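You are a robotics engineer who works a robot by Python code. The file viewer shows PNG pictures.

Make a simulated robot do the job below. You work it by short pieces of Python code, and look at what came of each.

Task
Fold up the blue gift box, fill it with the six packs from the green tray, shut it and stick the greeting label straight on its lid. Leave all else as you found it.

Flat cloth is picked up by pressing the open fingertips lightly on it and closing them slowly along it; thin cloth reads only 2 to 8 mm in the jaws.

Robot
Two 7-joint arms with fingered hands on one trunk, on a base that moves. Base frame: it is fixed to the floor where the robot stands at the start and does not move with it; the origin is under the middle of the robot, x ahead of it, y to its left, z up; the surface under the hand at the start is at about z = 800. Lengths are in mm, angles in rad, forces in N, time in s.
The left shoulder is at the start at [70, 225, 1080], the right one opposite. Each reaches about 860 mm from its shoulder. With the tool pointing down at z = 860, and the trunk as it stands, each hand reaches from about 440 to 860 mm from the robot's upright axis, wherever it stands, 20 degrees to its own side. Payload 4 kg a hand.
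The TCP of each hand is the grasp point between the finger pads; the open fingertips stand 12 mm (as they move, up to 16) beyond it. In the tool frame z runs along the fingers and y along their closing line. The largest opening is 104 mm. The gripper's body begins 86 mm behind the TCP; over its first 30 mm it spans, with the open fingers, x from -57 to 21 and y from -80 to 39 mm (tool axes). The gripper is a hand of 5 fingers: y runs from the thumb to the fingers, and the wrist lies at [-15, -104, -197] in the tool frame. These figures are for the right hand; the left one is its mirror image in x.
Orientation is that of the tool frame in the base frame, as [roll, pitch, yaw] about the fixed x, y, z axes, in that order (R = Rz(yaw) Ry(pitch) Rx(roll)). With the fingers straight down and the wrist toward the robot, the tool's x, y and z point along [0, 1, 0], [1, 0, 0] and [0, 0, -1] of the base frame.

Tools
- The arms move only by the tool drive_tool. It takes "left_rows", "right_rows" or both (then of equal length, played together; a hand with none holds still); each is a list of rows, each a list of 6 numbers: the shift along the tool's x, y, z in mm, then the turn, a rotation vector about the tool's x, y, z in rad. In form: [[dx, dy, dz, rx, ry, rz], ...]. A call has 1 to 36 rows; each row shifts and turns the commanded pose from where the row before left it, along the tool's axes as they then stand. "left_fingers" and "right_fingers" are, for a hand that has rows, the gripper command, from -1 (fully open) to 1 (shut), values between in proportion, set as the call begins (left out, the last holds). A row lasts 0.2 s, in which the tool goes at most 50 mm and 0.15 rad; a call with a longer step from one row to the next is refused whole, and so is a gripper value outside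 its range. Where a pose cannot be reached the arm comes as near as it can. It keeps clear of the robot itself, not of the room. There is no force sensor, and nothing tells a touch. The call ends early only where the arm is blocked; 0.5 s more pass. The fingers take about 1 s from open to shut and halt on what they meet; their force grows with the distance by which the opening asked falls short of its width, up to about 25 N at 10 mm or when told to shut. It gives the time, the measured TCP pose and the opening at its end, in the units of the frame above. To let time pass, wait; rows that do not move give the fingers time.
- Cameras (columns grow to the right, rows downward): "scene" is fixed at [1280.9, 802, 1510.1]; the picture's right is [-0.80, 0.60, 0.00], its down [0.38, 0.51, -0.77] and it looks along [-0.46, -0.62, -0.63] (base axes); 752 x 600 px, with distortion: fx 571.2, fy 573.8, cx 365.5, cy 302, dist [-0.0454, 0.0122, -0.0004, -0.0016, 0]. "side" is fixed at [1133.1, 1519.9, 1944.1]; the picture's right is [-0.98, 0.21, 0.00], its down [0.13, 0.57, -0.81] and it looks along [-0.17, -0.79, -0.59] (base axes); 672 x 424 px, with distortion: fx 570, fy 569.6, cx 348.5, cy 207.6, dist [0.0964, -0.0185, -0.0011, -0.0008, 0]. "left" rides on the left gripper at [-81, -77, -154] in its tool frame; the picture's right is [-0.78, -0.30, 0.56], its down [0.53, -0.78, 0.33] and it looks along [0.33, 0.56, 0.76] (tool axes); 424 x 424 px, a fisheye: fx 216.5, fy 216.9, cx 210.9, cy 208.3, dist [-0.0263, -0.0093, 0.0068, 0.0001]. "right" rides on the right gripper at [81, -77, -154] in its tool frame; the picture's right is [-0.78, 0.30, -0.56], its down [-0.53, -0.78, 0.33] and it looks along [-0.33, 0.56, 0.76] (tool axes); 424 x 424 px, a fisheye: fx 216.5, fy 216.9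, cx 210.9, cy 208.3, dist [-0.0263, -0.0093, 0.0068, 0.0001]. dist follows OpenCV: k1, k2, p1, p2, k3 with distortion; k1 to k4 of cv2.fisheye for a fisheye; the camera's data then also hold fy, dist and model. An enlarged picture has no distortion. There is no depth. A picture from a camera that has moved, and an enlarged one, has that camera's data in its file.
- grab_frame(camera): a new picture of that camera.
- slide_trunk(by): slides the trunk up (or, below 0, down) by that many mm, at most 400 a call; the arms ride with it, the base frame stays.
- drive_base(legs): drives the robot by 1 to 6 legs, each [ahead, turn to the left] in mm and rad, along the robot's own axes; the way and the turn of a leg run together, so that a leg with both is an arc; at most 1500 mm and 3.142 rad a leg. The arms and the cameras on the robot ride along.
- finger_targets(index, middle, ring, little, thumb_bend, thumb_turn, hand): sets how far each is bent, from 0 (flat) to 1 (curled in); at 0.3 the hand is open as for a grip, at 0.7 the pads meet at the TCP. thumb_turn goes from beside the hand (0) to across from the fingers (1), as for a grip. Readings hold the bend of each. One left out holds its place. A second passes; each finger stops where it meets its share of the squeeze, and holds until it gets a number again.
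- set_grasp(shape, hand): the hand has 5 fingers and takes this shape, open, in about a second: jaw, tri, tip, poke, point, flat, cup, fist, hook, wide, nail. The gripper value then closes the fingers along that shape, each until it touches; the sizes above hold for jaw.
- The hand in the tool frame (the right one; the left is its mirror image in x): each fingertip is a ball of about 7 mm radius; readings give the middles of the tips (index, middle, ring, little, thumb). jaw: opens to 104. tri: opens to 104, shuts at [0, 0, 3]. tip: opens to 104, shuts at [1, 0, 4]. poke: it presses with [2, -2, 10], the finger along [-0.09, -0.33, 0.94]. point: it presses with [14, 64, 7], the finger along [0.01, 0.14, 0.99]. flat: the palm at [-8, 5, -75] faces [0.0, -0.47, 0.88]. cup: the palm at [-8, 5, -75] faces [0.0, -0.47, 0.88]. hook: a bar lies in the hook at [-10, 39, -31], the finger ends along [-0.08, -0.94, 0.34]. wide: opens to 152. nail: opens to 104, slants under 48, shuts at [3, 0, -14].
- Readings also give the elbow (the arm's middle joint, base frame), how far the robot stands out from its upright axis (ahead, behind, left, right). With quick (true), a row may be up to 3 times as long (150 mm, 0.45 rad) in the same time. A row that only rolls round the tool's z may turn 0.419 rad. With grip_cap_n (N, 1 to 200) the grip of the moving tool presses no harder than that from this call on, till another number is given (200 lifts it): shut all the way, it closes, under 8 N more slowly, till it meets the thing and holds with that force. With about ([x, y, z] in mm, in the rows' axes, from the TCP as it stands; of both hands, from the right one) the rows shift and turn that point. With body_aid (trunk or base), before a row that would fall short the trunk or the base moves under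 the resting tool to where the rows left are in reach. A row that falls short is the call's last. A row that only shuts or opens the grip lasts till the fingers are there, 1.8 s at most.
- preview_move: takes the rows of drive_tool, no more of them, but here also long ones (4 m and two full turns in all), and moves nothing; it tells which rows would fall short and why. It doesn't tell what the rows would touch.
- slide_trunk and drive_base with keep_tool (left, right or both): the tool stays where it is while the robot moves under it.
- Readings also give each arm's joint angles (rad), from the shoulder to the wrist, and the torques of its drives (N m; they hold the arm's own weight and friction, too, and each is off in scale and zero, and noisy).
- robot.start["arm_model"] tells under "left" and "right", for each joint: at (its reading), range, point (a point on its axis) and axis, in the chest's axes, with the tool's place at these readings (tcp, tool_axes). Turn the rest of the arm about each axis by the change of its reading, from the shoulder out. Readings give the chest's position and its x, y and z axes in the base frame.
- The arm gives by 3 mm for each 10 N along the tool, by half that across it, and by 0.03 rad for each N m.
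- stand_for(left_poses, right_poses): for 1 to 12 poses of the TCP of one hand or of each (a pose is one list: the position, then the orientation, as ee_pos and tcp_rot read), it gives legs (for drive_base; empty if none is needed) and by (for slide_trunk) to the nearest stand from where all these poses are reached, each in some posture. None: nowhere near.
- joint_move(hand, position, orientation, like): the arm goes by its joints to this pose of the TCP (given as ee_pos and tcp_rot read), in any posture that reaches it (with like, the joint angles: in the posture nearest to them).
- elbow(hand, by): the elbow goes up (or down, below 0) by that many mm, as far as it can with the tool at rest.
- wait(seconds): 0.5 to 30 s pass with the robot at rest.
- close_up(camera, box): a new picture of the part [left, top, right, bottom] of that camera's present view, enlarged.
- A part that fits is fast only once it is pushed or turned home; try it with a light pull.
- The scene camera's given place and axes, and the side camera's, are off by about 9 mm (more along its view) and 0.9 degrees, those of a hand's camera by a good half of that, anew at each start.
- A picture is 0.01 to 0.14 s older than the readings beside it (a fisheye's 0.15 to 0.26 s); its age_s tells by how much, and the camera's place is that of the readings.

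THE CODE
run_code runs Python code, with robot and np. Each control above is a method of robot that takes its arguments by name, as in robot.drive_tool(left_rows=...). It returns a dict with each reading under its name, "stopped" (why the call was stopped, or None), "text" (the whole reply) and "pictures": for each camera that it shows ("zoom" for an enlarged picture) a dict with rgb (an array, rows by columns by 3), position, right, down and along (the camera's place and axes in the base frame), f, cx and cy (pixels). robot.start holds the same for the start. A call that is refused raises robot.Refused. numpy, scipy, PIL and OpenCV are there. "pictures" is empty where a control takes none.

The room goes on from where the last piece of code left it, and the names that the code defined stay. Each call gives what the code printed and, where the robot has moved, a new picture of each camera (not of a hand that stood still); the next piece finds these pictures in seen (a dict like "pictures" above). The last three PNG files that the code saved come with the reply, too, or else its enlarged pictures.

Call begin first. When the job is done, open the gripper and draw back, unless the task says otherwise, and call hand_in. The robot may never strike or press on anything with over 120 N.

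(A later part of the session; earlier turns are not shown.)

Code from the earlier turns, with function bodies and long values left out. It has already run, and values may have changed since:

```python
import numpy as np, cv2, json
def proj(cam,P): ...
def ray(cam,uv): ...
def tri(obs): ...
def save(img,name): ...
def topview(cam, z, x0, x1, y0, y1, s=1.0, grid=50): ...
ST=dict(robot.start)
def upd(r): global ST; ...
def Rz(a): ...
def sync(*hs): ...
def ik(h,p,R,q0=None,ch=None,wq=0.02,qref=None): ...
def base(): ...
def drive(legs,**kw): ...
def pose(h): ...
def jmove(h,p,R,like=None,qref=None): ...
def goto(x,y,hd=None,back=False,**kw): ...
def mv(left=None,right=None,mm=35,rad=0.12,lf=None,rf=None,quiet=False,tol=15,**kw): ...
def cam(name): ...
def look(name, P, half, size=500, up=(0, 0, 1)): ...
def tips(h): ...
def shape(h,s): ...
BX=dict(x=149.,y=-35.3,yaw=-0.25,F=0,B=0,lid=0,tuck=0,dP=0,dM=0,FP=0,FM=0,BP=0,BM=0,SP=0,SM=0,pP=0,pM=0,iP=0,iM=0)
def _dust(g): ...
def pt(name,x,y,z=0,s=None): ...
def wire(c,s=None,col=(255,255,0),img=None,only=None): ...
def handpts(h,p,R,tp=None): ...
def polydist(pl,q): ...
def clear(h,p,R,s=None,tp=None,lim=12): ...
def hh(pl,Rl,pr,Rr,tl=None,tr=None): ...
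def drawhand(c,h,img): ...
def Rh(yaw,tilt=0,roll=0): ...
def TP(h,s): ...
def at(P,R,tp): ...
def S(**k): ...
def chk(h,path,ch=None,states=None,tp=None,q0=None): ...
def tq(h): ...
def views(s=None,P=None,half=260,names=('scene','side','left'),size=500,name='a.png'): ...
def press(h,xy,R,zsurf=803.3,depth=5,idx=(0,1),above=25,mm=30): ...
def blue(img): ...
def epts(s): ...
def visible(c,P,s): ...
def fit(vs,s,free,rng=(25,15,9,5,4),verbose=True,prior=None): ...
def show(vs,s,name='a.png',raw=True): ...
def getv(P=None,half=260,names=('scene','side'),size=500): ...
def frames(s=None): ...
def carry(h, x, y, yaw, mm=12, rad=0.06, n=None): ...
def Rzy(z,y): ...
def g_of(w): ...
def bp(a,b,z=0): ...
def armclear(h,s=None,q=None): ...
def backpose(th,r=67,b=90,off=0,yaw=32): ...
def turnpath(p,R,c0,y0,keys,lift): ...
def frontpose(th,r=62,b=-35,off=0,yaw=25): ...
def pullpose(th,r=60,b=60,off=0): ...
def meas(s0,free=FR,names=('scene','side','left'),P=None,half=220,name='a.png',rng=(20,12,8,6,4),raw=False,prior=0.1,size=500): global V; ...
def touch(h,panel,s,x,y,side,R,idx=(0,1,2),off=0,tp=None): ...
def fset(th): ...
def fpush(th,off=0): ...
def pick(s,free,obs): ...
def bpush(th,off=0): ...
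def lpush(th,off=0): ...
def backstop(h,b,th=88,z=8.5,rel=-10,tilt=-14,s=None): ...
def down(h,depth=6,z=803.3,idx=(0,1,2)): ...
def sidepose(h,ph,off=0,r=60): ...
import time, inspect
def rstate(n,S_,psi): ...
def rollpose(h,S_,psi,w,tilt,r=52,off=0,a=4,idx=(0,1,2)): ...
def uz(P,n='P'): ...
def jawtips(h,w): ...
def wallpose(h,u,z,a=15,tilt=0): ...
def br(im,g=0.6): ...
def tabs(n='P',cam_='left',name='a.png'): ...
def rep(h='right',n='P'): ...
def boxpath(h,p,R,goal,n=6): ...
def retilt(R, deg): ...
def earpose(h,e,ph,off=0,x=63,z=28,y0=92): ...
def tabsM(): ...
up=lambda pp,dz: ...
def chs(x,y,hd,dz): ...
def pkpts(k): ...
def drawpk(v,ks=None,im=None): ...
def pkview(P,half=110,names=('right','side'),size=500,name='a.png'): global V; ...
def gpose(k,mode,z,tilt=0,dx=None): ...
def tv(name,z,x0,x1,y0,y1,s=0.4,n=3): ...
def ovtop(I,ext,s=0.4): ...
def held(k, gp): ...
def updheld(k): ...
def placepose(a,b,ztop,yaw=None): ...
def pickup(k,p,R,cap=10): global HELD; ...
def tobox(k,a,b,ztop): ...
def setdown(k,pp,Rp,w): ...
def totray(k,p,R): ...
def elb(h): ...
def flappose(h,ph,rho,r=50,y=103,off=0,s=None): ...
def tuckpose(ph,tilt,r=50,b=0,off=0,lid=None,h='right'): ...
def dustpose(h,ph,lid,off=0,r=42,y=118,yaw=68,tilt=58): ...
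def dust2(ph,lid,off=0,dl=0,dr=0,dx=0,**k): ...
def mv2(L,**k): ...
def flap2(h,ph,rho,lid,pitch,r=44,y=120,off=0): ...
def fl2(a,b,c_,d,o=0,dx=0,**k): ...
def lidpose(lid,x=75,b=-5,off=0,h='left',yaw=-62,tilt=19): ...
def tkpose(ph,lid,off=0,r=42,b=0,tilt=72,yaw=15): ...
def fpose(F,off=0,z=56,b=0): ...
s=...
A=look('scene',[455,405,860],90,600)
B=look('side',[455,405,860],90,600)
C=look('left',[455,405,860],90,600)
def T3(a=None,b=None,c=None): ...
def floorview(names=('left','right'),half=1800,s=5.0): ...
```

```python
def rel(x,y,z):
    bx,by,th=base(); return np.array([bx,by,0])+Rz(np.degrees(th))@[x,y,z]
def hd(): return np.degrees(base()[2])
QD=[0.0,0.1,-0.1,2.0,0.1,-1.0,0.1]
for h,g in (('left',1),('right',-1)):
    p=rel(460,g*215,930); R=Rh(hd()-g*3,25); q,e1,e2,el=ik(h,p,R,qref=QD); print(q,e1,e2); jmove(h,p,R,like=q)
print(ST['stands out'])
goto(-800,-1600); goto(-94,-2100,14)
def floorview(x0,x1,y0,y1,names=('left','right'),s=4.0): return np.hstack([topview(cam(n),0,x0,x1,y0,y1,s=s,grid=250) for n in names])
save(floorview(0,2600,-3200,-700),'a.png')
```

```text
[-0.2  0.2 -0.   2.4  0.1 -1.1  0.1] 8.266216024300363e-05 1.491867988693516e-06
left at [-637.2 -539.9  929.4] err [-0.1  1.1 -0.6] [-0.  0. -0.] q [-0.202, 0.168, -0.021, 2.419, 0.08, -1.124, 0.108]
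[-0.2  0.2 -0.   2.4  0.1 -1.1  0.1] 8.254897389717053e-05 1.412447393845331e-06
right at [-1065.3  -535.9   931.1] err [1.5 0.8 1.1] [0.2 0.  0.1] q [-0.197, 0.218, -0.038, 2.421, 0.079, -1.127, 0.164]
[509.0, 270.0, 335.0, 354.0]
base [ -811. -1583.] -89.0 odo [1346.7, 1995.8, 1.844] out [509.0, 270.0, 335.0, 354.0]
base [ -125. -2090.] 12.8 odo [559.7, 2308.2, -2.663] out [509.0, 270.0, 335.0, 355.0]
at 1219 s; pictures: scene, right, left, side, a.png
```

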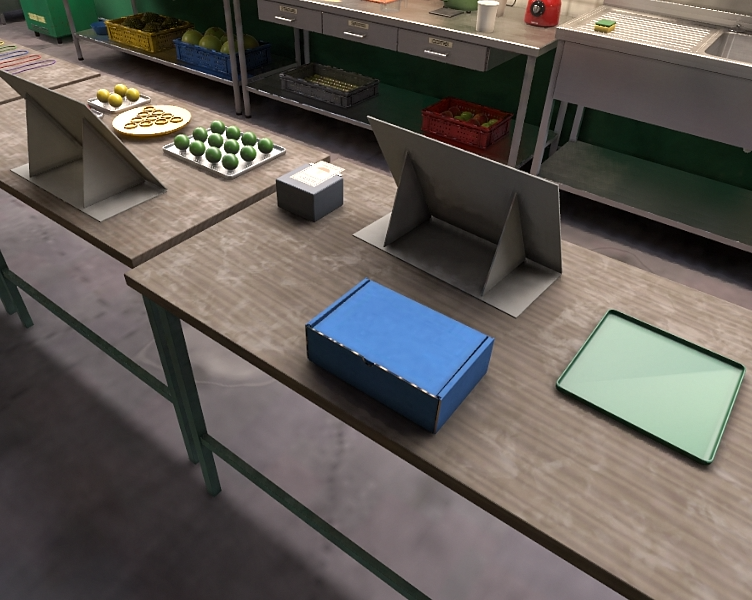

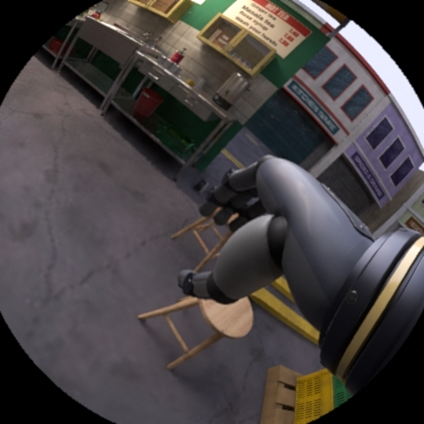

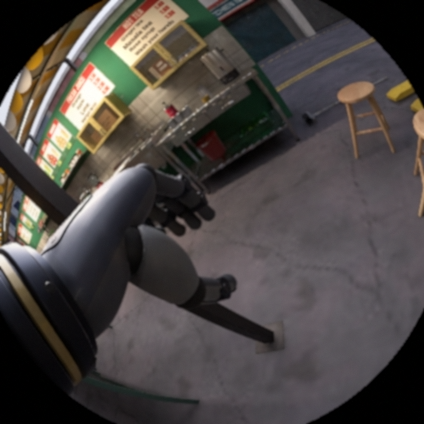

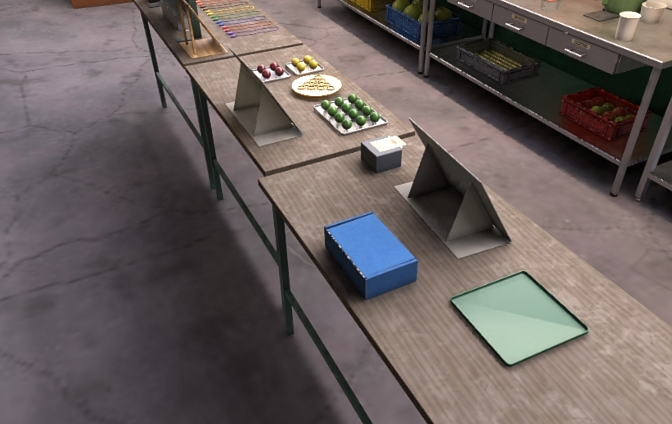

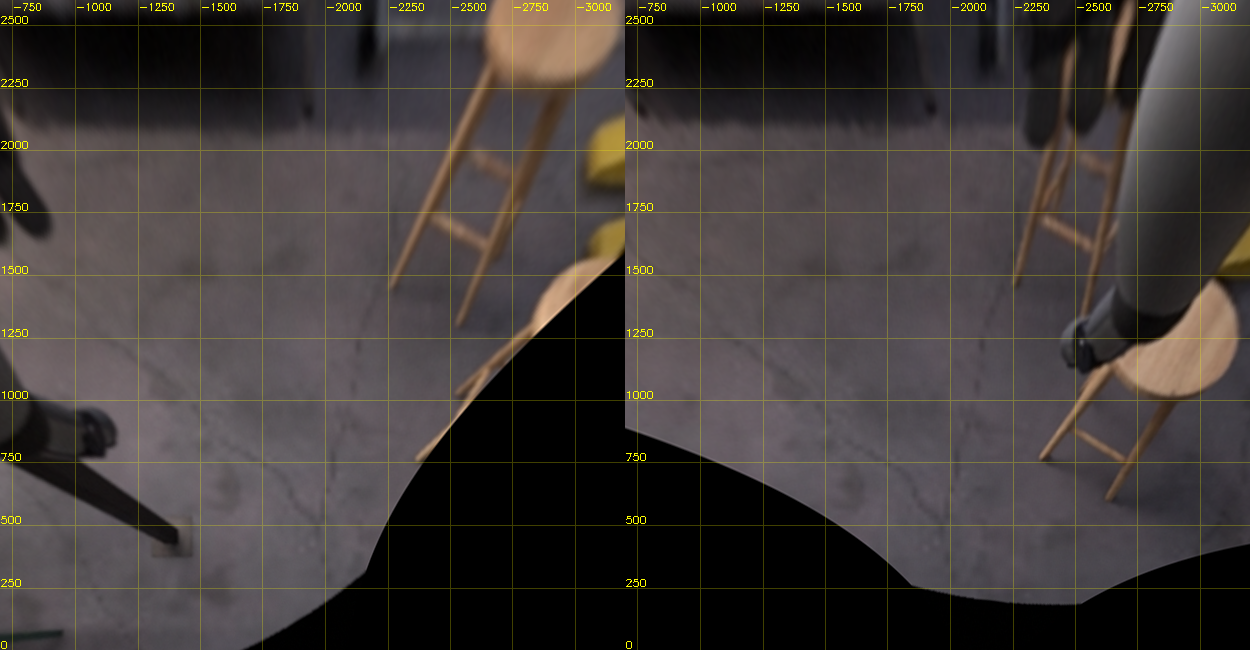

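```python
goto(1220,-1720); goto(1300,0,180)
print(pose('left')[0],pose('right')[0])
A=look('left',[480,25,940],260,800); B=look('right',[480,25,940],260,800)
save(np.hstack([A['rgb'],B['rgb']]),'a.png')
```

```text
base [ 1218. -1725.] 14.9 odo [-653.0, 1614.7, -2.629] out [509.0, 270.0, 335.0, 355.0]
base [1342.   -2.] 176.3 odo [-331.0, -87.2, 0.192] out [509.0, 270.0, 336.0, 355.0]
[ 868.8 -186.2  929.4] [897.1 243.7 929.5]
at 1243 s; pictures: scene, right, left, side, a.png
```

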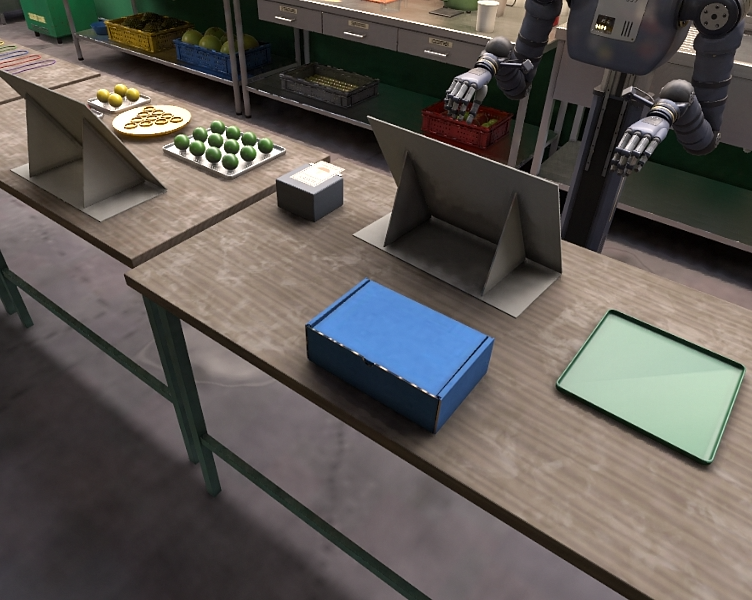

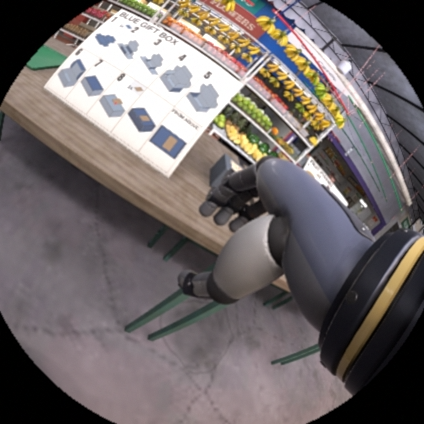

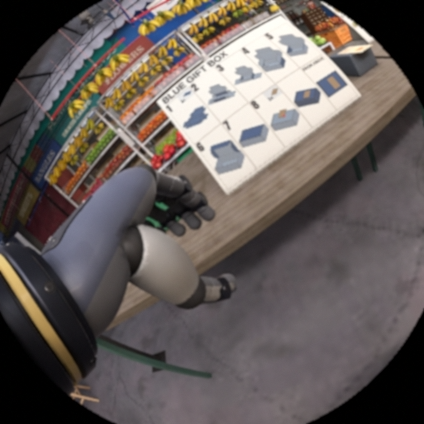

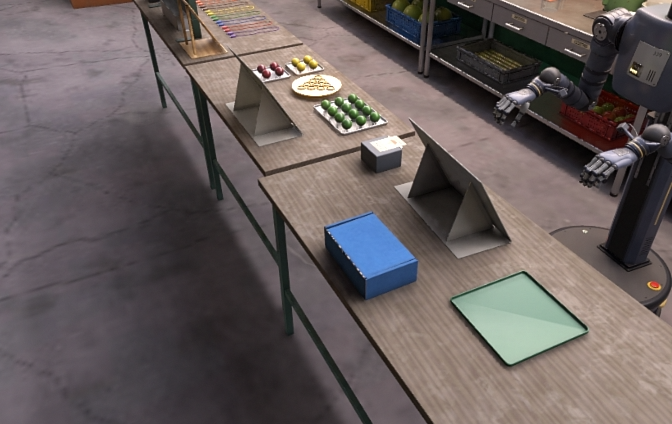

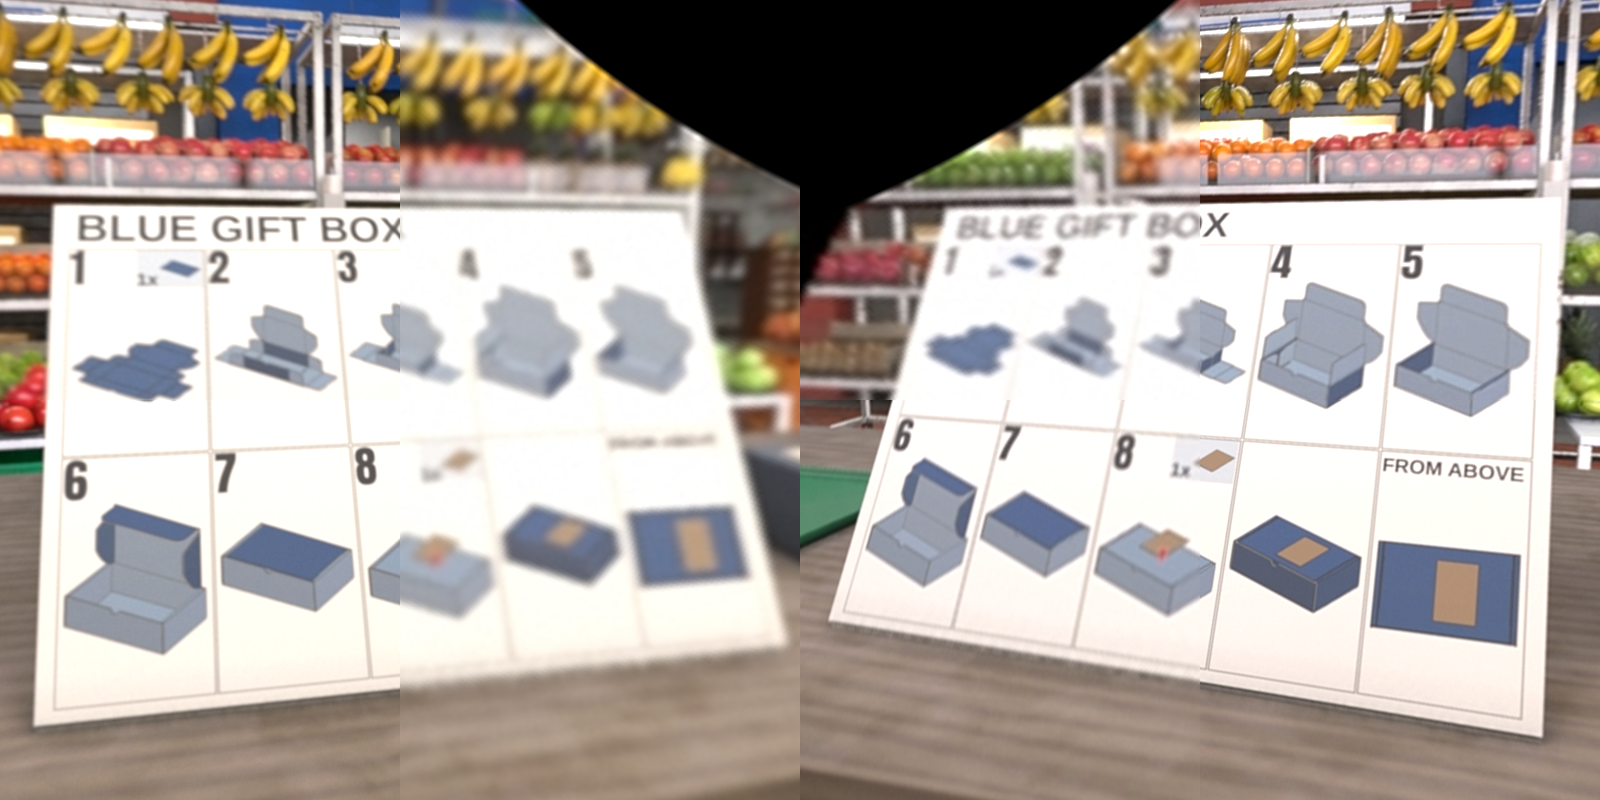

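```python
d=ray(B,np.array([1447-800,592.])); P=B['position']+d*(530-B['position'][0])/d[0]
Cc=look('right',P,55,800); save(Cc['rgb'],'a.png')
```

```text
at 1243 s; pictures: a.png
```

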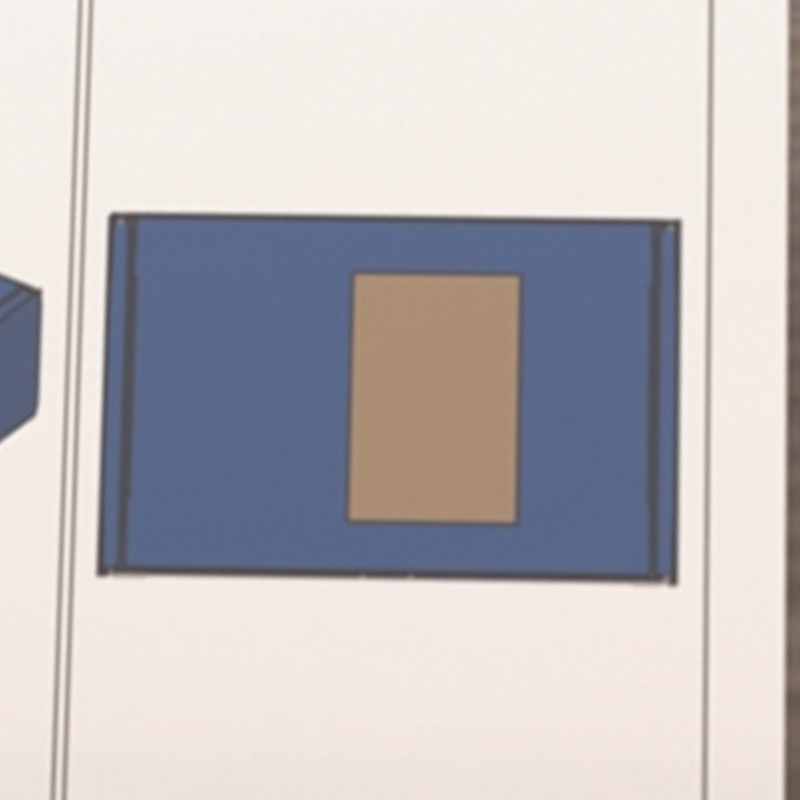

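```python
goto(1170,200,180)
mv(right=[([680,440,930],Rh(180,35))],mm=30); print(ST['right_joint angles'],pose('left')[0])
A=look('right',[510,403,873],85,600); B=look('left',[510,403,873],85,600); C=look('scene',[510,403,873],85,600)
save(np.hstack([A['rgb'],B['rgb'],C['rgb']]),'a.png')
```

```text
base [1173.  199.] -179.4 odo [-116.7, -237.7, 0.268] out [509.0, 270.0, 336.0, 355.0]
right at [681.1 437.9 929.8] err [ 1.1 -2.1 -0.2] [-0.1 -0.1  0.1] open 51.9
[-0.241, 0.223, 0.01, 2.323, 0.024, -0.827, 0.208] [715.4 -21.3 928.4]
at 1250 s; pictures: scene, right, left, side, a.png
```

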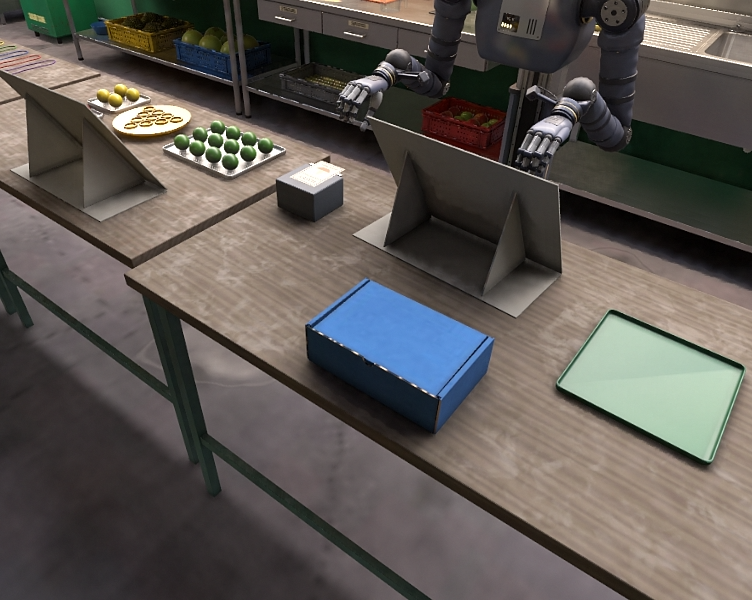

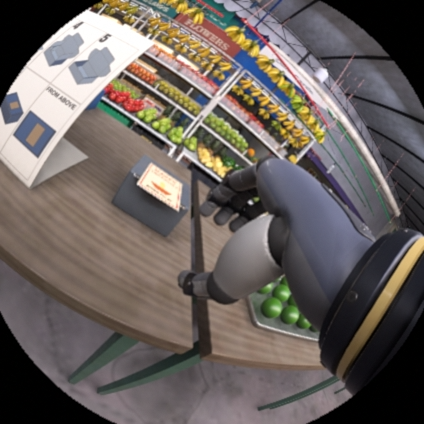

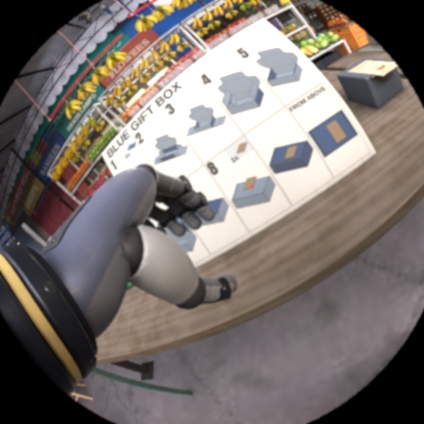

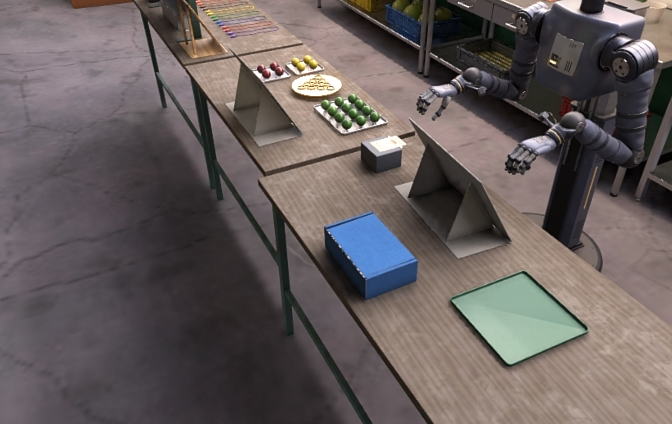

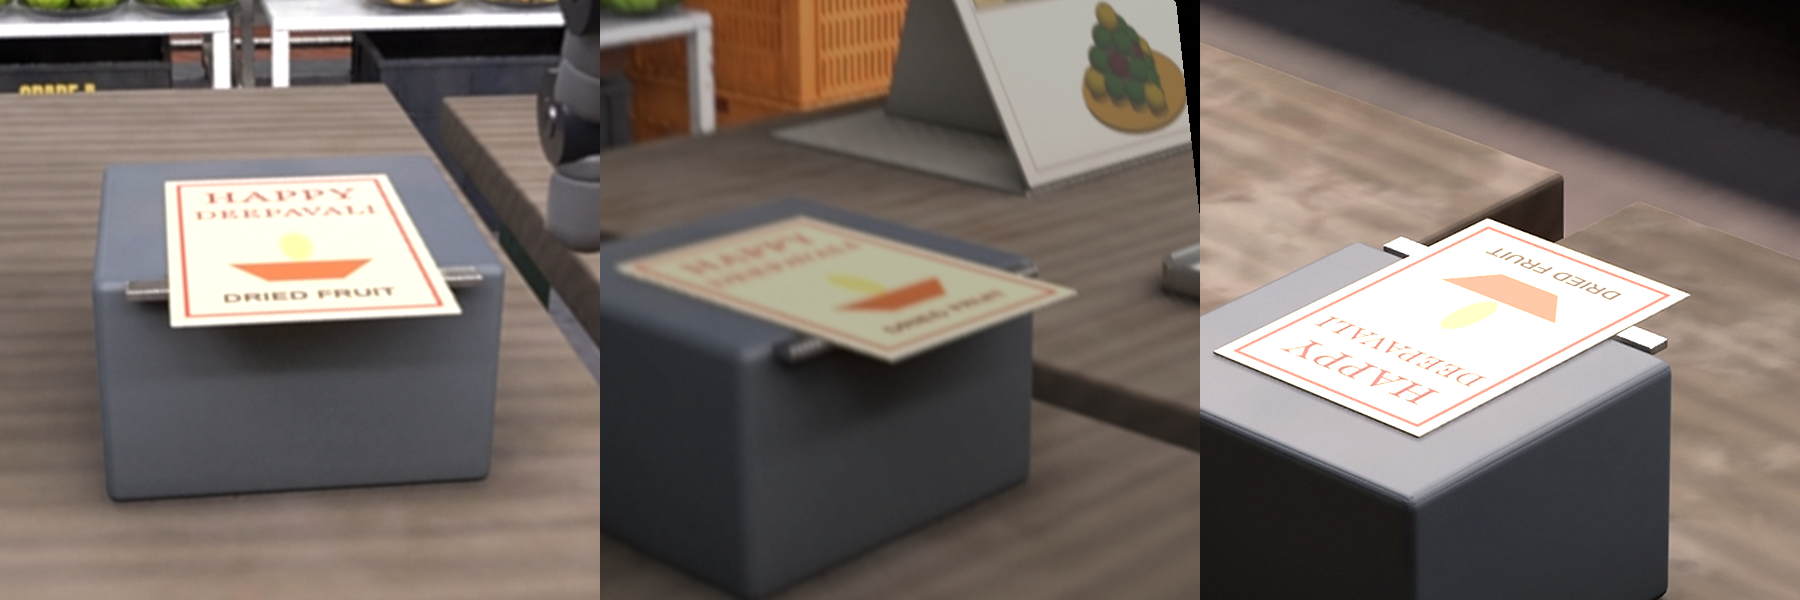

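```python
LC=[]
for nm,o in dict(top_left=((164,181),(615,266),(1420,437)),top_right=((387,175),(803,215),(1213,353)),bot_right=((462,314),(1077,293),(1488,219)),bot_left=((171,327),(892,361),(1690,294)),
                 bar_left_near=((127,291),(790,349),(1667,342)),bar_right_near=((482,276),None,(1401,236)),blk_left=((94,284),(747,358),(1671,371))).items():
    P,r=T3(*o); print(nm,P,r); LC.append(P)
    P2,r=T3(o[0],None,o[2]); print('    right+scene',P2,r)
shape('right','tip'); upd(robot.wait(seconds=1)); print(np.array(ST['right_fingertips']))
mv(right=[(None,None)]*4,rf=g_of(30),quiet=True); print(np.array(ST['right_fingertips']),ST['right_opening'])
mv(right=[(None,None)]*5,rf=1,quiet=True); tipshut=np.array(ST['right_fingertips']); print(tipshut)
mv(right=[(None,None)]*4,rf=g_of(30),quiet=True); tipopen=np.array(ST['right_fingertips'])
```

```text
top_left [429.5 363.4 877.7] [6.2 3.2 3.5]
    right+scene [427.6 362.7 879.7] [4.7 4.7]
top_right [429.2 440.  877.5] [5.7 2.5 3.4]
    right+scene [428.  439.6 879. ] [4.4 4.4]
bot_right [543.7 439.7 876.9] [4.8 2.7 2.5]
    right+scene [542.6 439.4 878.5] [3.5 3.5]
bot_left [544.1 364.1 876.9] [5.3 3.2 2.6]
    right+scene [542.2 363.5 878.7] [3.7 3.7]
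bar_left_near [518.5 352.1 876.2] [5.8 2.7 3.6]
    right+scene [516.5 351.4 877.8] [4.5 4.5]
bar_right_near [517.8 451.  878.3] [3.6 3.6]
    right+scene [517.8 451.  878.3] [3.6 3.6]
blk_left [510.  343.3 874.2] [6.4 3.4 4. ]
    right+scene [506.4 341.7 876. ] [4.7 4.7]
[[ -0.4  58.3   3.4]
 [ -9.5  -3.9 -46.5]
 [-24.9  -7.  -54.7]
 [-36.8  -9.5 -61.3]
 [  0.6 -58.8   2.1]]
[[  0.1  21.4   3.8]
 [ -9.5  -3.9 -46.5]
 [-24.9  -7.  -54.7]
 [-37.4  -8.1 -62. ]
 [  0.1 -22.5   3.2]] 26.7
[[  4.4   2.7   3.6]
 [ -9.3  -4.6 -56.4]
 [-24.8  -7.2 -64.4]
 [-35.7  -7.1 -68.4]
 [ -0.2  -6.2   0.7]]
at 1258 s; pictures: scene, right, side
```

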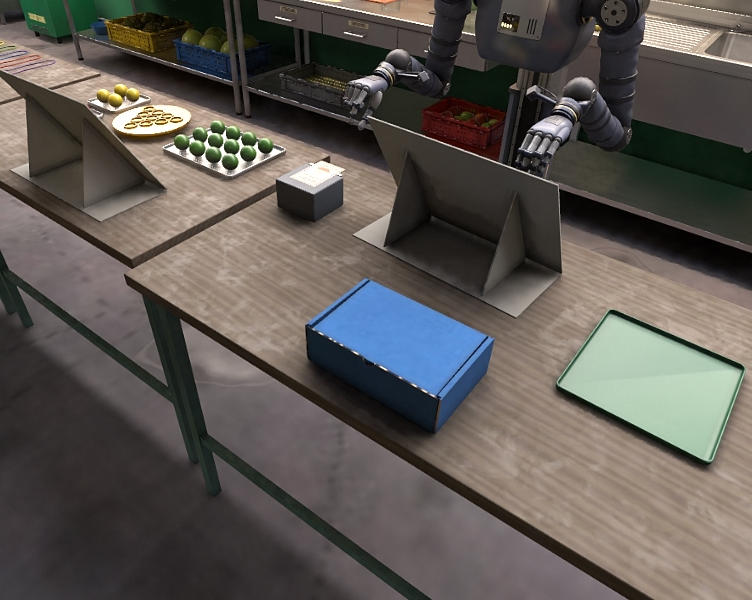

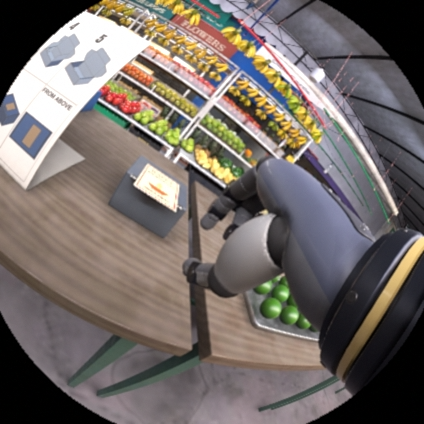

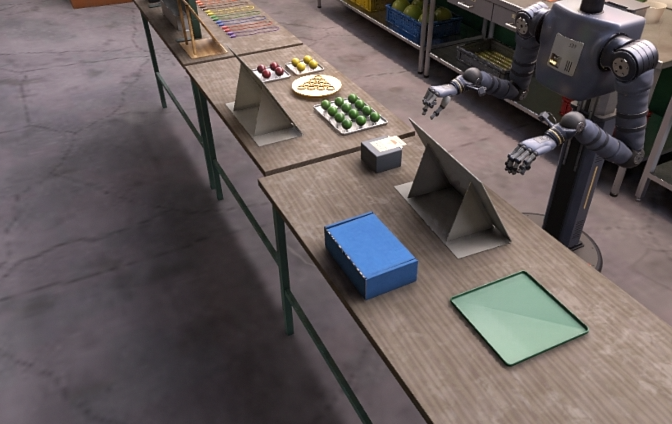

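```python
for nm,o in dict(top_left=((164,181),(615,266)),top_right=((387,175),(803,215)),bot_right=((462,314),(1077,293)),bot_left=((171,327),(892,361)),bar=((127,291),(790,349))).items(): print(nm,*T3(*o))
def handview(h,names=('scene','side'),half=60,size=500):
    P=tips(h); ims=[]
    for n in names:
        v=look(n,P[[0,4]].mean(0),half,size); im=np.ascontiguousarray(br(v['rgb'],0.7))
        for q in proj(v,P): cv2.circle(im,tuple(np.round(q).astype(int).tolist()),int(7/(2*half/size)),(255,255,0),1,cv2.LINE_AA)
        ims.append(im)
    return np.hstack(ims)
save(handview('right'),'a.png')
```

```text
top_left [426.1 365.8 877.8] [4.5 4.5]
top_right [425.9 442.8 877.7] [3.9 3.9]
bot_right [541.2 442.2 876.7] [3.6 3.6]
bot_left [541.6 366.1 876.5] [4. 4.]
bar [515.5 354.6 876.2] [3.9 3.9]
at 1258 s; pictures: a.png
```

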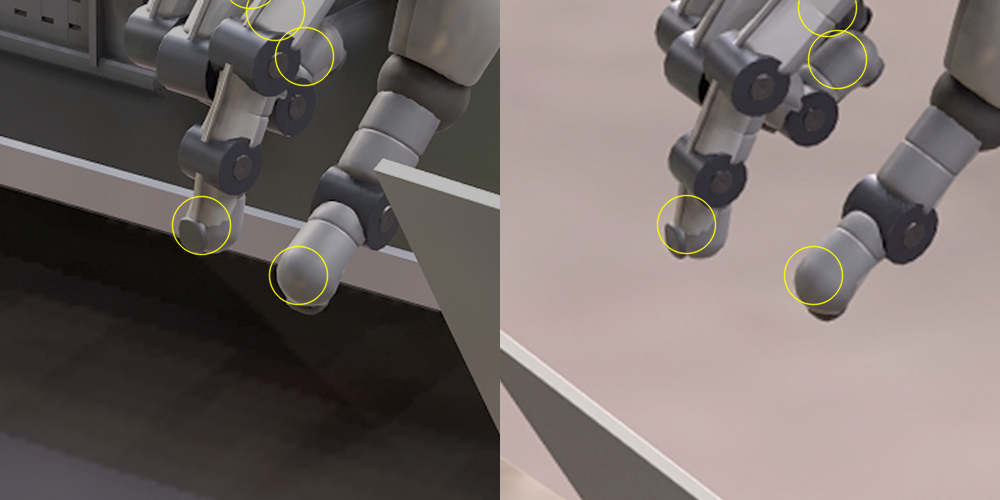

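```python
shape('right','tri'); upd(robot.wait(seconds=0.8))
mv(right=[(None,None)]*6,rf=1,grip_cap_n=8,quiet=True); trishut=np.array(ST['right_fingertips']); print(trishut)
mv(right=[(None,None)]*4,rf=g_of(26),quiet=True); print(np.array(ST['right_fingertips']))
RL=Rh(180.5,65); PP=np.array([535.,401,873.5])
pg=PP-RL@[0,0,2.5]
mv(right=[(pg+[70,0,25],RL),(pg+[32,0,0],RL)],mm=15); print(ST['right_joint angles'],tips('right'))
A=look('scene',[548,402,873],55,600); B=look('side',[548,402,873],55,600); C=look('left',[548,402,873],55,600)
ims=[]
for v in (A,B,C):
    im=np.ascontiguousarray(v['rgb'].copy())
    for q in proj(v,tips('right')[[0,1,4]]): cv2.circle(im,tuple(np.round(q).astype(int).tolist()),38,(255,255,0),1,cv2.LINE_AA)
    ims.append(im)
save(np.hstack(ims),'a.png')
```

```text
[[  9.    2.2   4.2]
 [ -8.5   2.1   3.7]
 [-25.   -6.4 -63.3]
 [-35.9  -7.7 -69.5]
 [ -0.4  -5.4   3.2]]
[[  9.5  20.1   3.5]
 [ -9.1  19.8   5.1]
 [-25.7  -7.7 -54.7]
 [-36.6  -8.5 -62.5]
 [  0.4 -20.8   2.2]]
right at [568.5 400.7 875.7] err [-0.8 -0.4  1.1] [-0.1 -0.1 -0.3] open 25.1
[-0.058, -0.019, 0.009, 1.614, -0.037, 0.223, 0.021] [[556.8 391.1 892.4]
 [555.5 409.7 891.5]
 [621.2 426.5 891.9]
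 [628.6 437.4 894.4]
 [575.3 400.3 855.9]]
at 1269 s; pictures: scene, right, side, a.png
```

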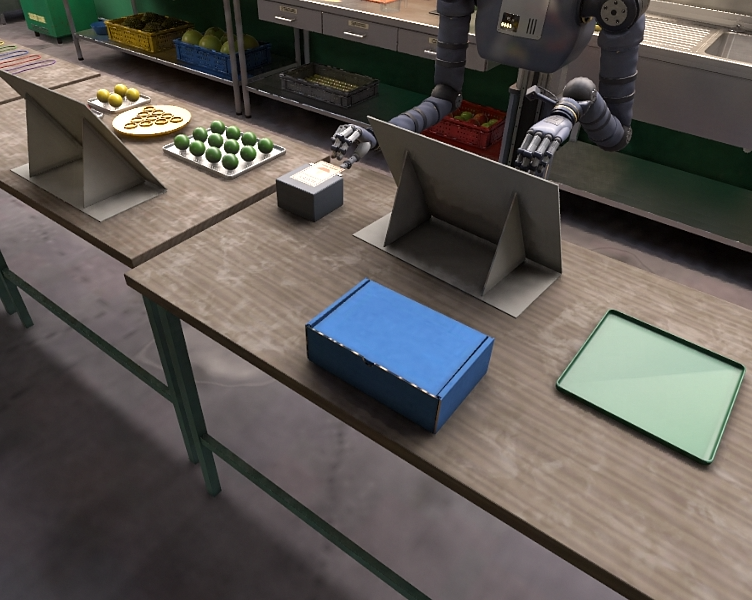

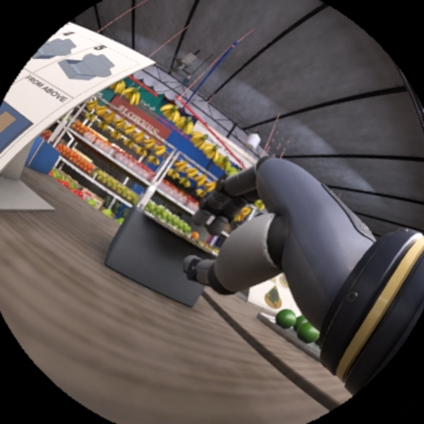

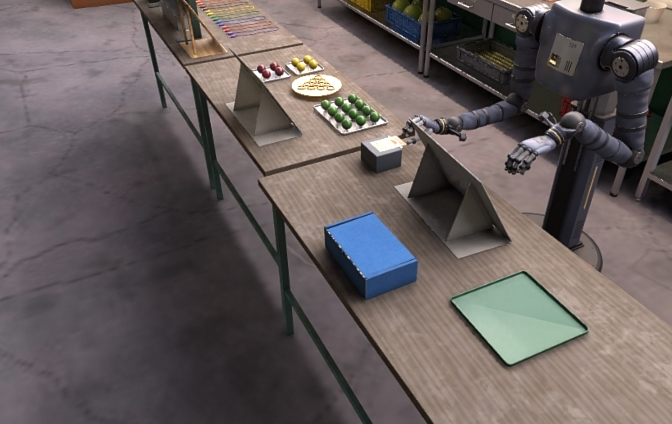

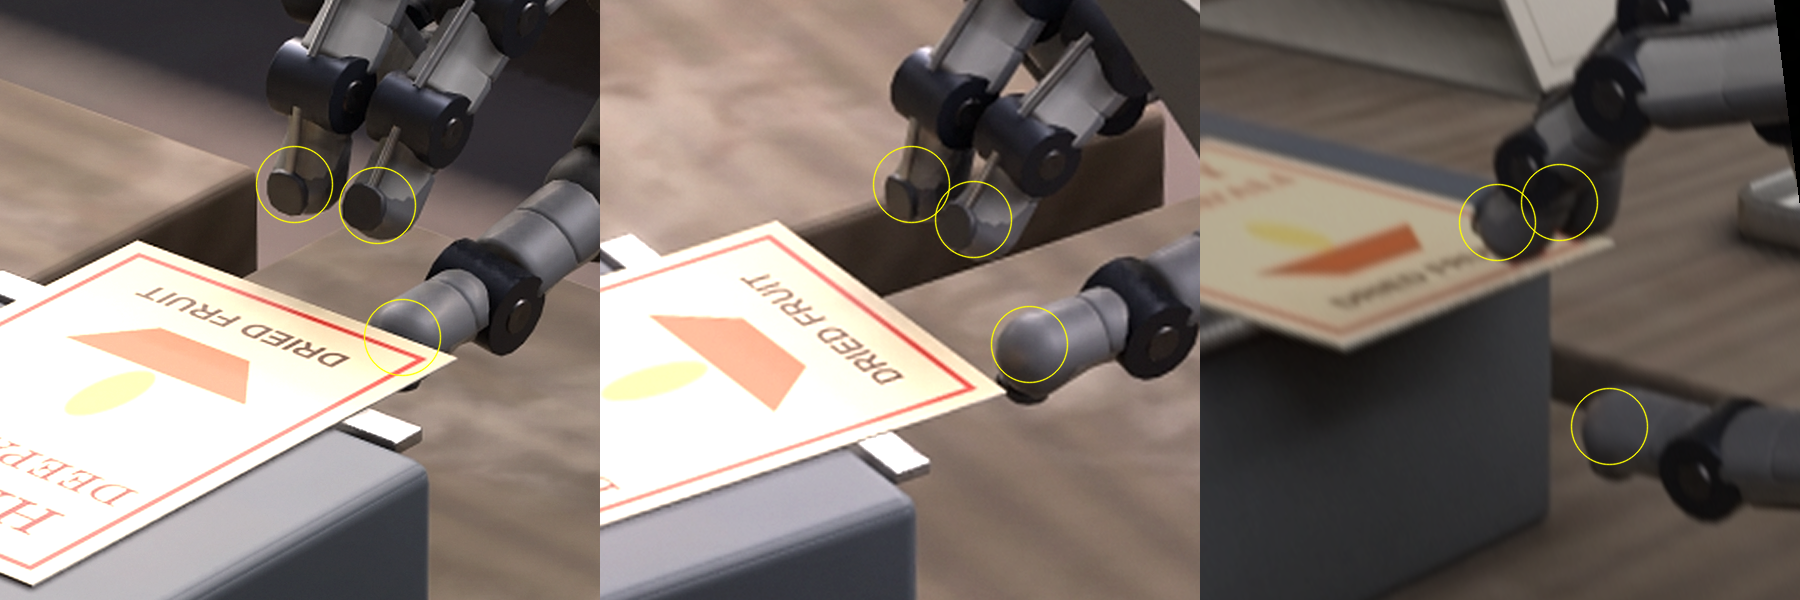

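```python
print(pose('right'), pg, RL)
```

```text
(array([568.5, 400.7, 875.7]), array([[ 0. , -0.4, -0.9],
       [-1. , -0. , -0. ],
       [ 0. ,  0.9, -0.4]])) [537.3 401.  874.6] [[ 0.  -0.4 -0.9]
 [-1.  -0.  -0. ]
 [ 0.   0.9 -0.4]]
at 1269 s; pictures: none, as the robot has not moved
```

```python
v1=look('scene',[535,401,873],60,600); v2=look('side',[535,401,873],70,600)
r=robot.grab_frame(camera='right')
im=r['pictures']['right']['rgb']
import cv2
save(np.hstack([br(v1['rgb'],0.8),br(v2['rgb'],0.8),cv2.resize(im,(600,600))]),'a.png')
print(tips('right'))
```

```text
[[556.8 391.1 892.4]
 [555.5 409.7 891.5]
 [621.2 426.5 891.9]
 [628.6 437.4 894.4]
 [575.3 400.3 855.9]]
at 1269 s; pictures: a.png
```

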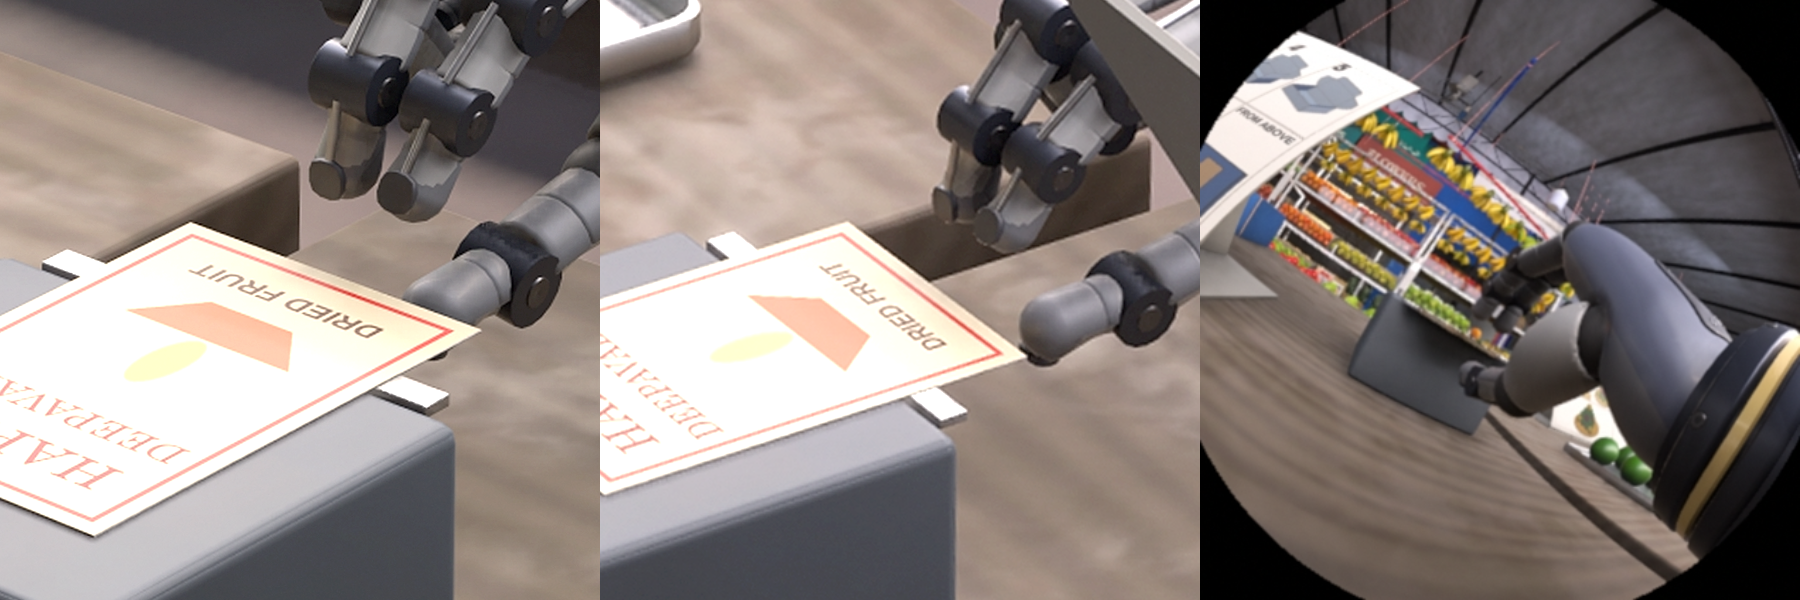

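```python
sync()
mv(right=[(pg,RL)],mm=8)
print(tips('right'))
v1=look('scene',[535,401,873],50,700); v2=look('side',[535,401,873],60,700)
save(np.hstack([br(v1['rgb'],0.9),br(v2['rgb'],0.9)]),'a.png')
```

```text
right at [537.7 400.4 873.9] err [ 0.4 -0.7 -0.7] [-0.1  0.   0.3] open 25.1
[[526.2 390.7 890.7]
 [524.6 409.3 889.7]
 [590.1 426.9 890. ]
 [597.4 437.9 892.5]
 [544.5 400.  854.1]]
at 1270 s; pictures: scene, right, side, a.png
```

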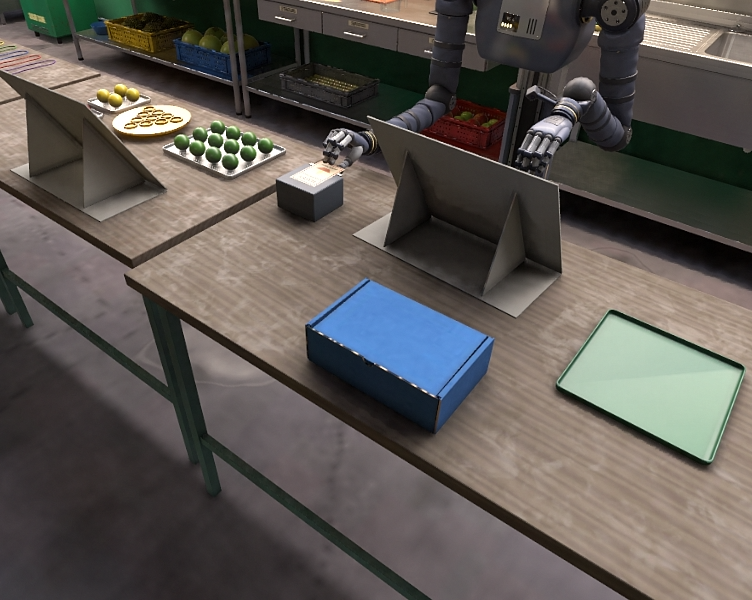

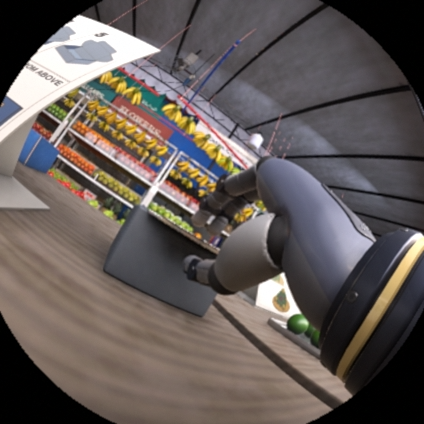

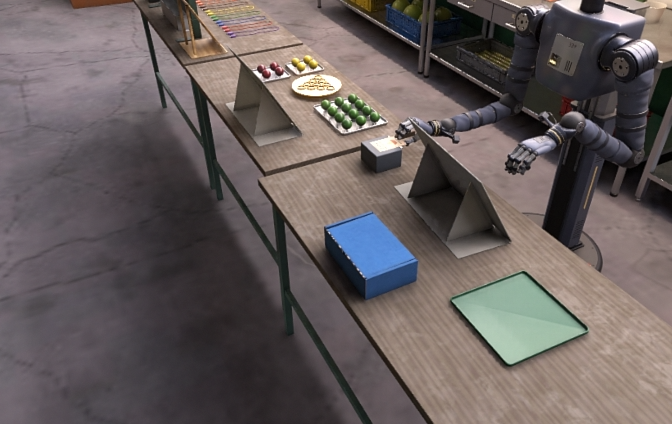

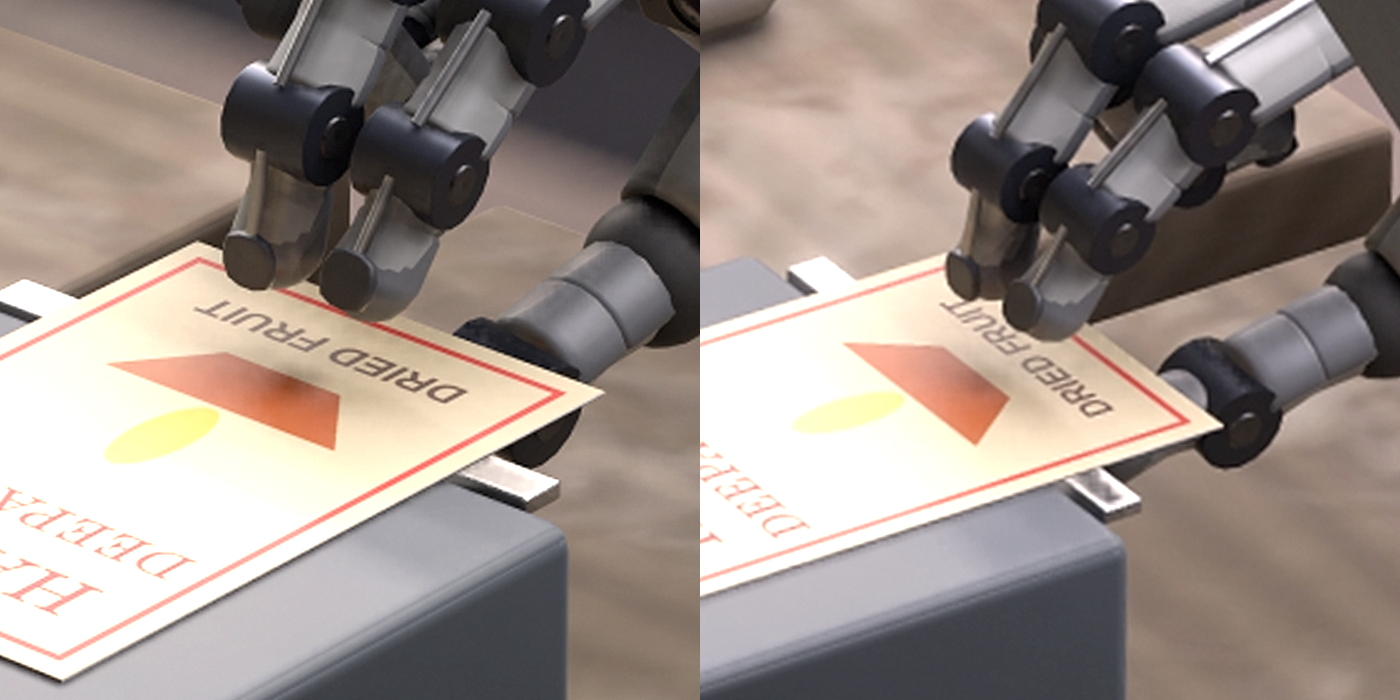

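```python
pg2=pg+np.array([-2.4,0.8,0.7])
mv(right=[(pg2,RL)],mm=8)
r=mv(right=[(pg2,RL)],rf=1,grip_cap_n=6)
upd(robot.wait(seconds=1))
print(tips('right'),ST['right_opening'])
v1=look('scene',[525,401,873],60,700); v2=look('side',[525,401,873],70,700)
save(np.hstack([br(v1['rgb'],0.9),br(v2['rgb'],0.9)]),'a.png')
z=robot.close_up(camera='right',box=[130,170,280,320]); save(br(z['pictures']['zoom']['rgb'],0.6),'b.png')
```

```text
right at [535.5 400.5 874.7] err [ 0.6 -1.3 -0.6] [-0.1  0.1  0.3] open 25.1
right at [534.5 401.  875.3] err [-0.3 -0.8  0. ] [-0.1  0.1  0.3] open 0.0
[[527.9 393.3 880.3]
 [527.8 410.1 880.6]
 [595.3 425.3 895.3]
 [601.  438.4 898.4]
 [533.8 401.6 870.1]] 0.0
at 1273 s; pictures: scene, right, side, a.png, b.png
```

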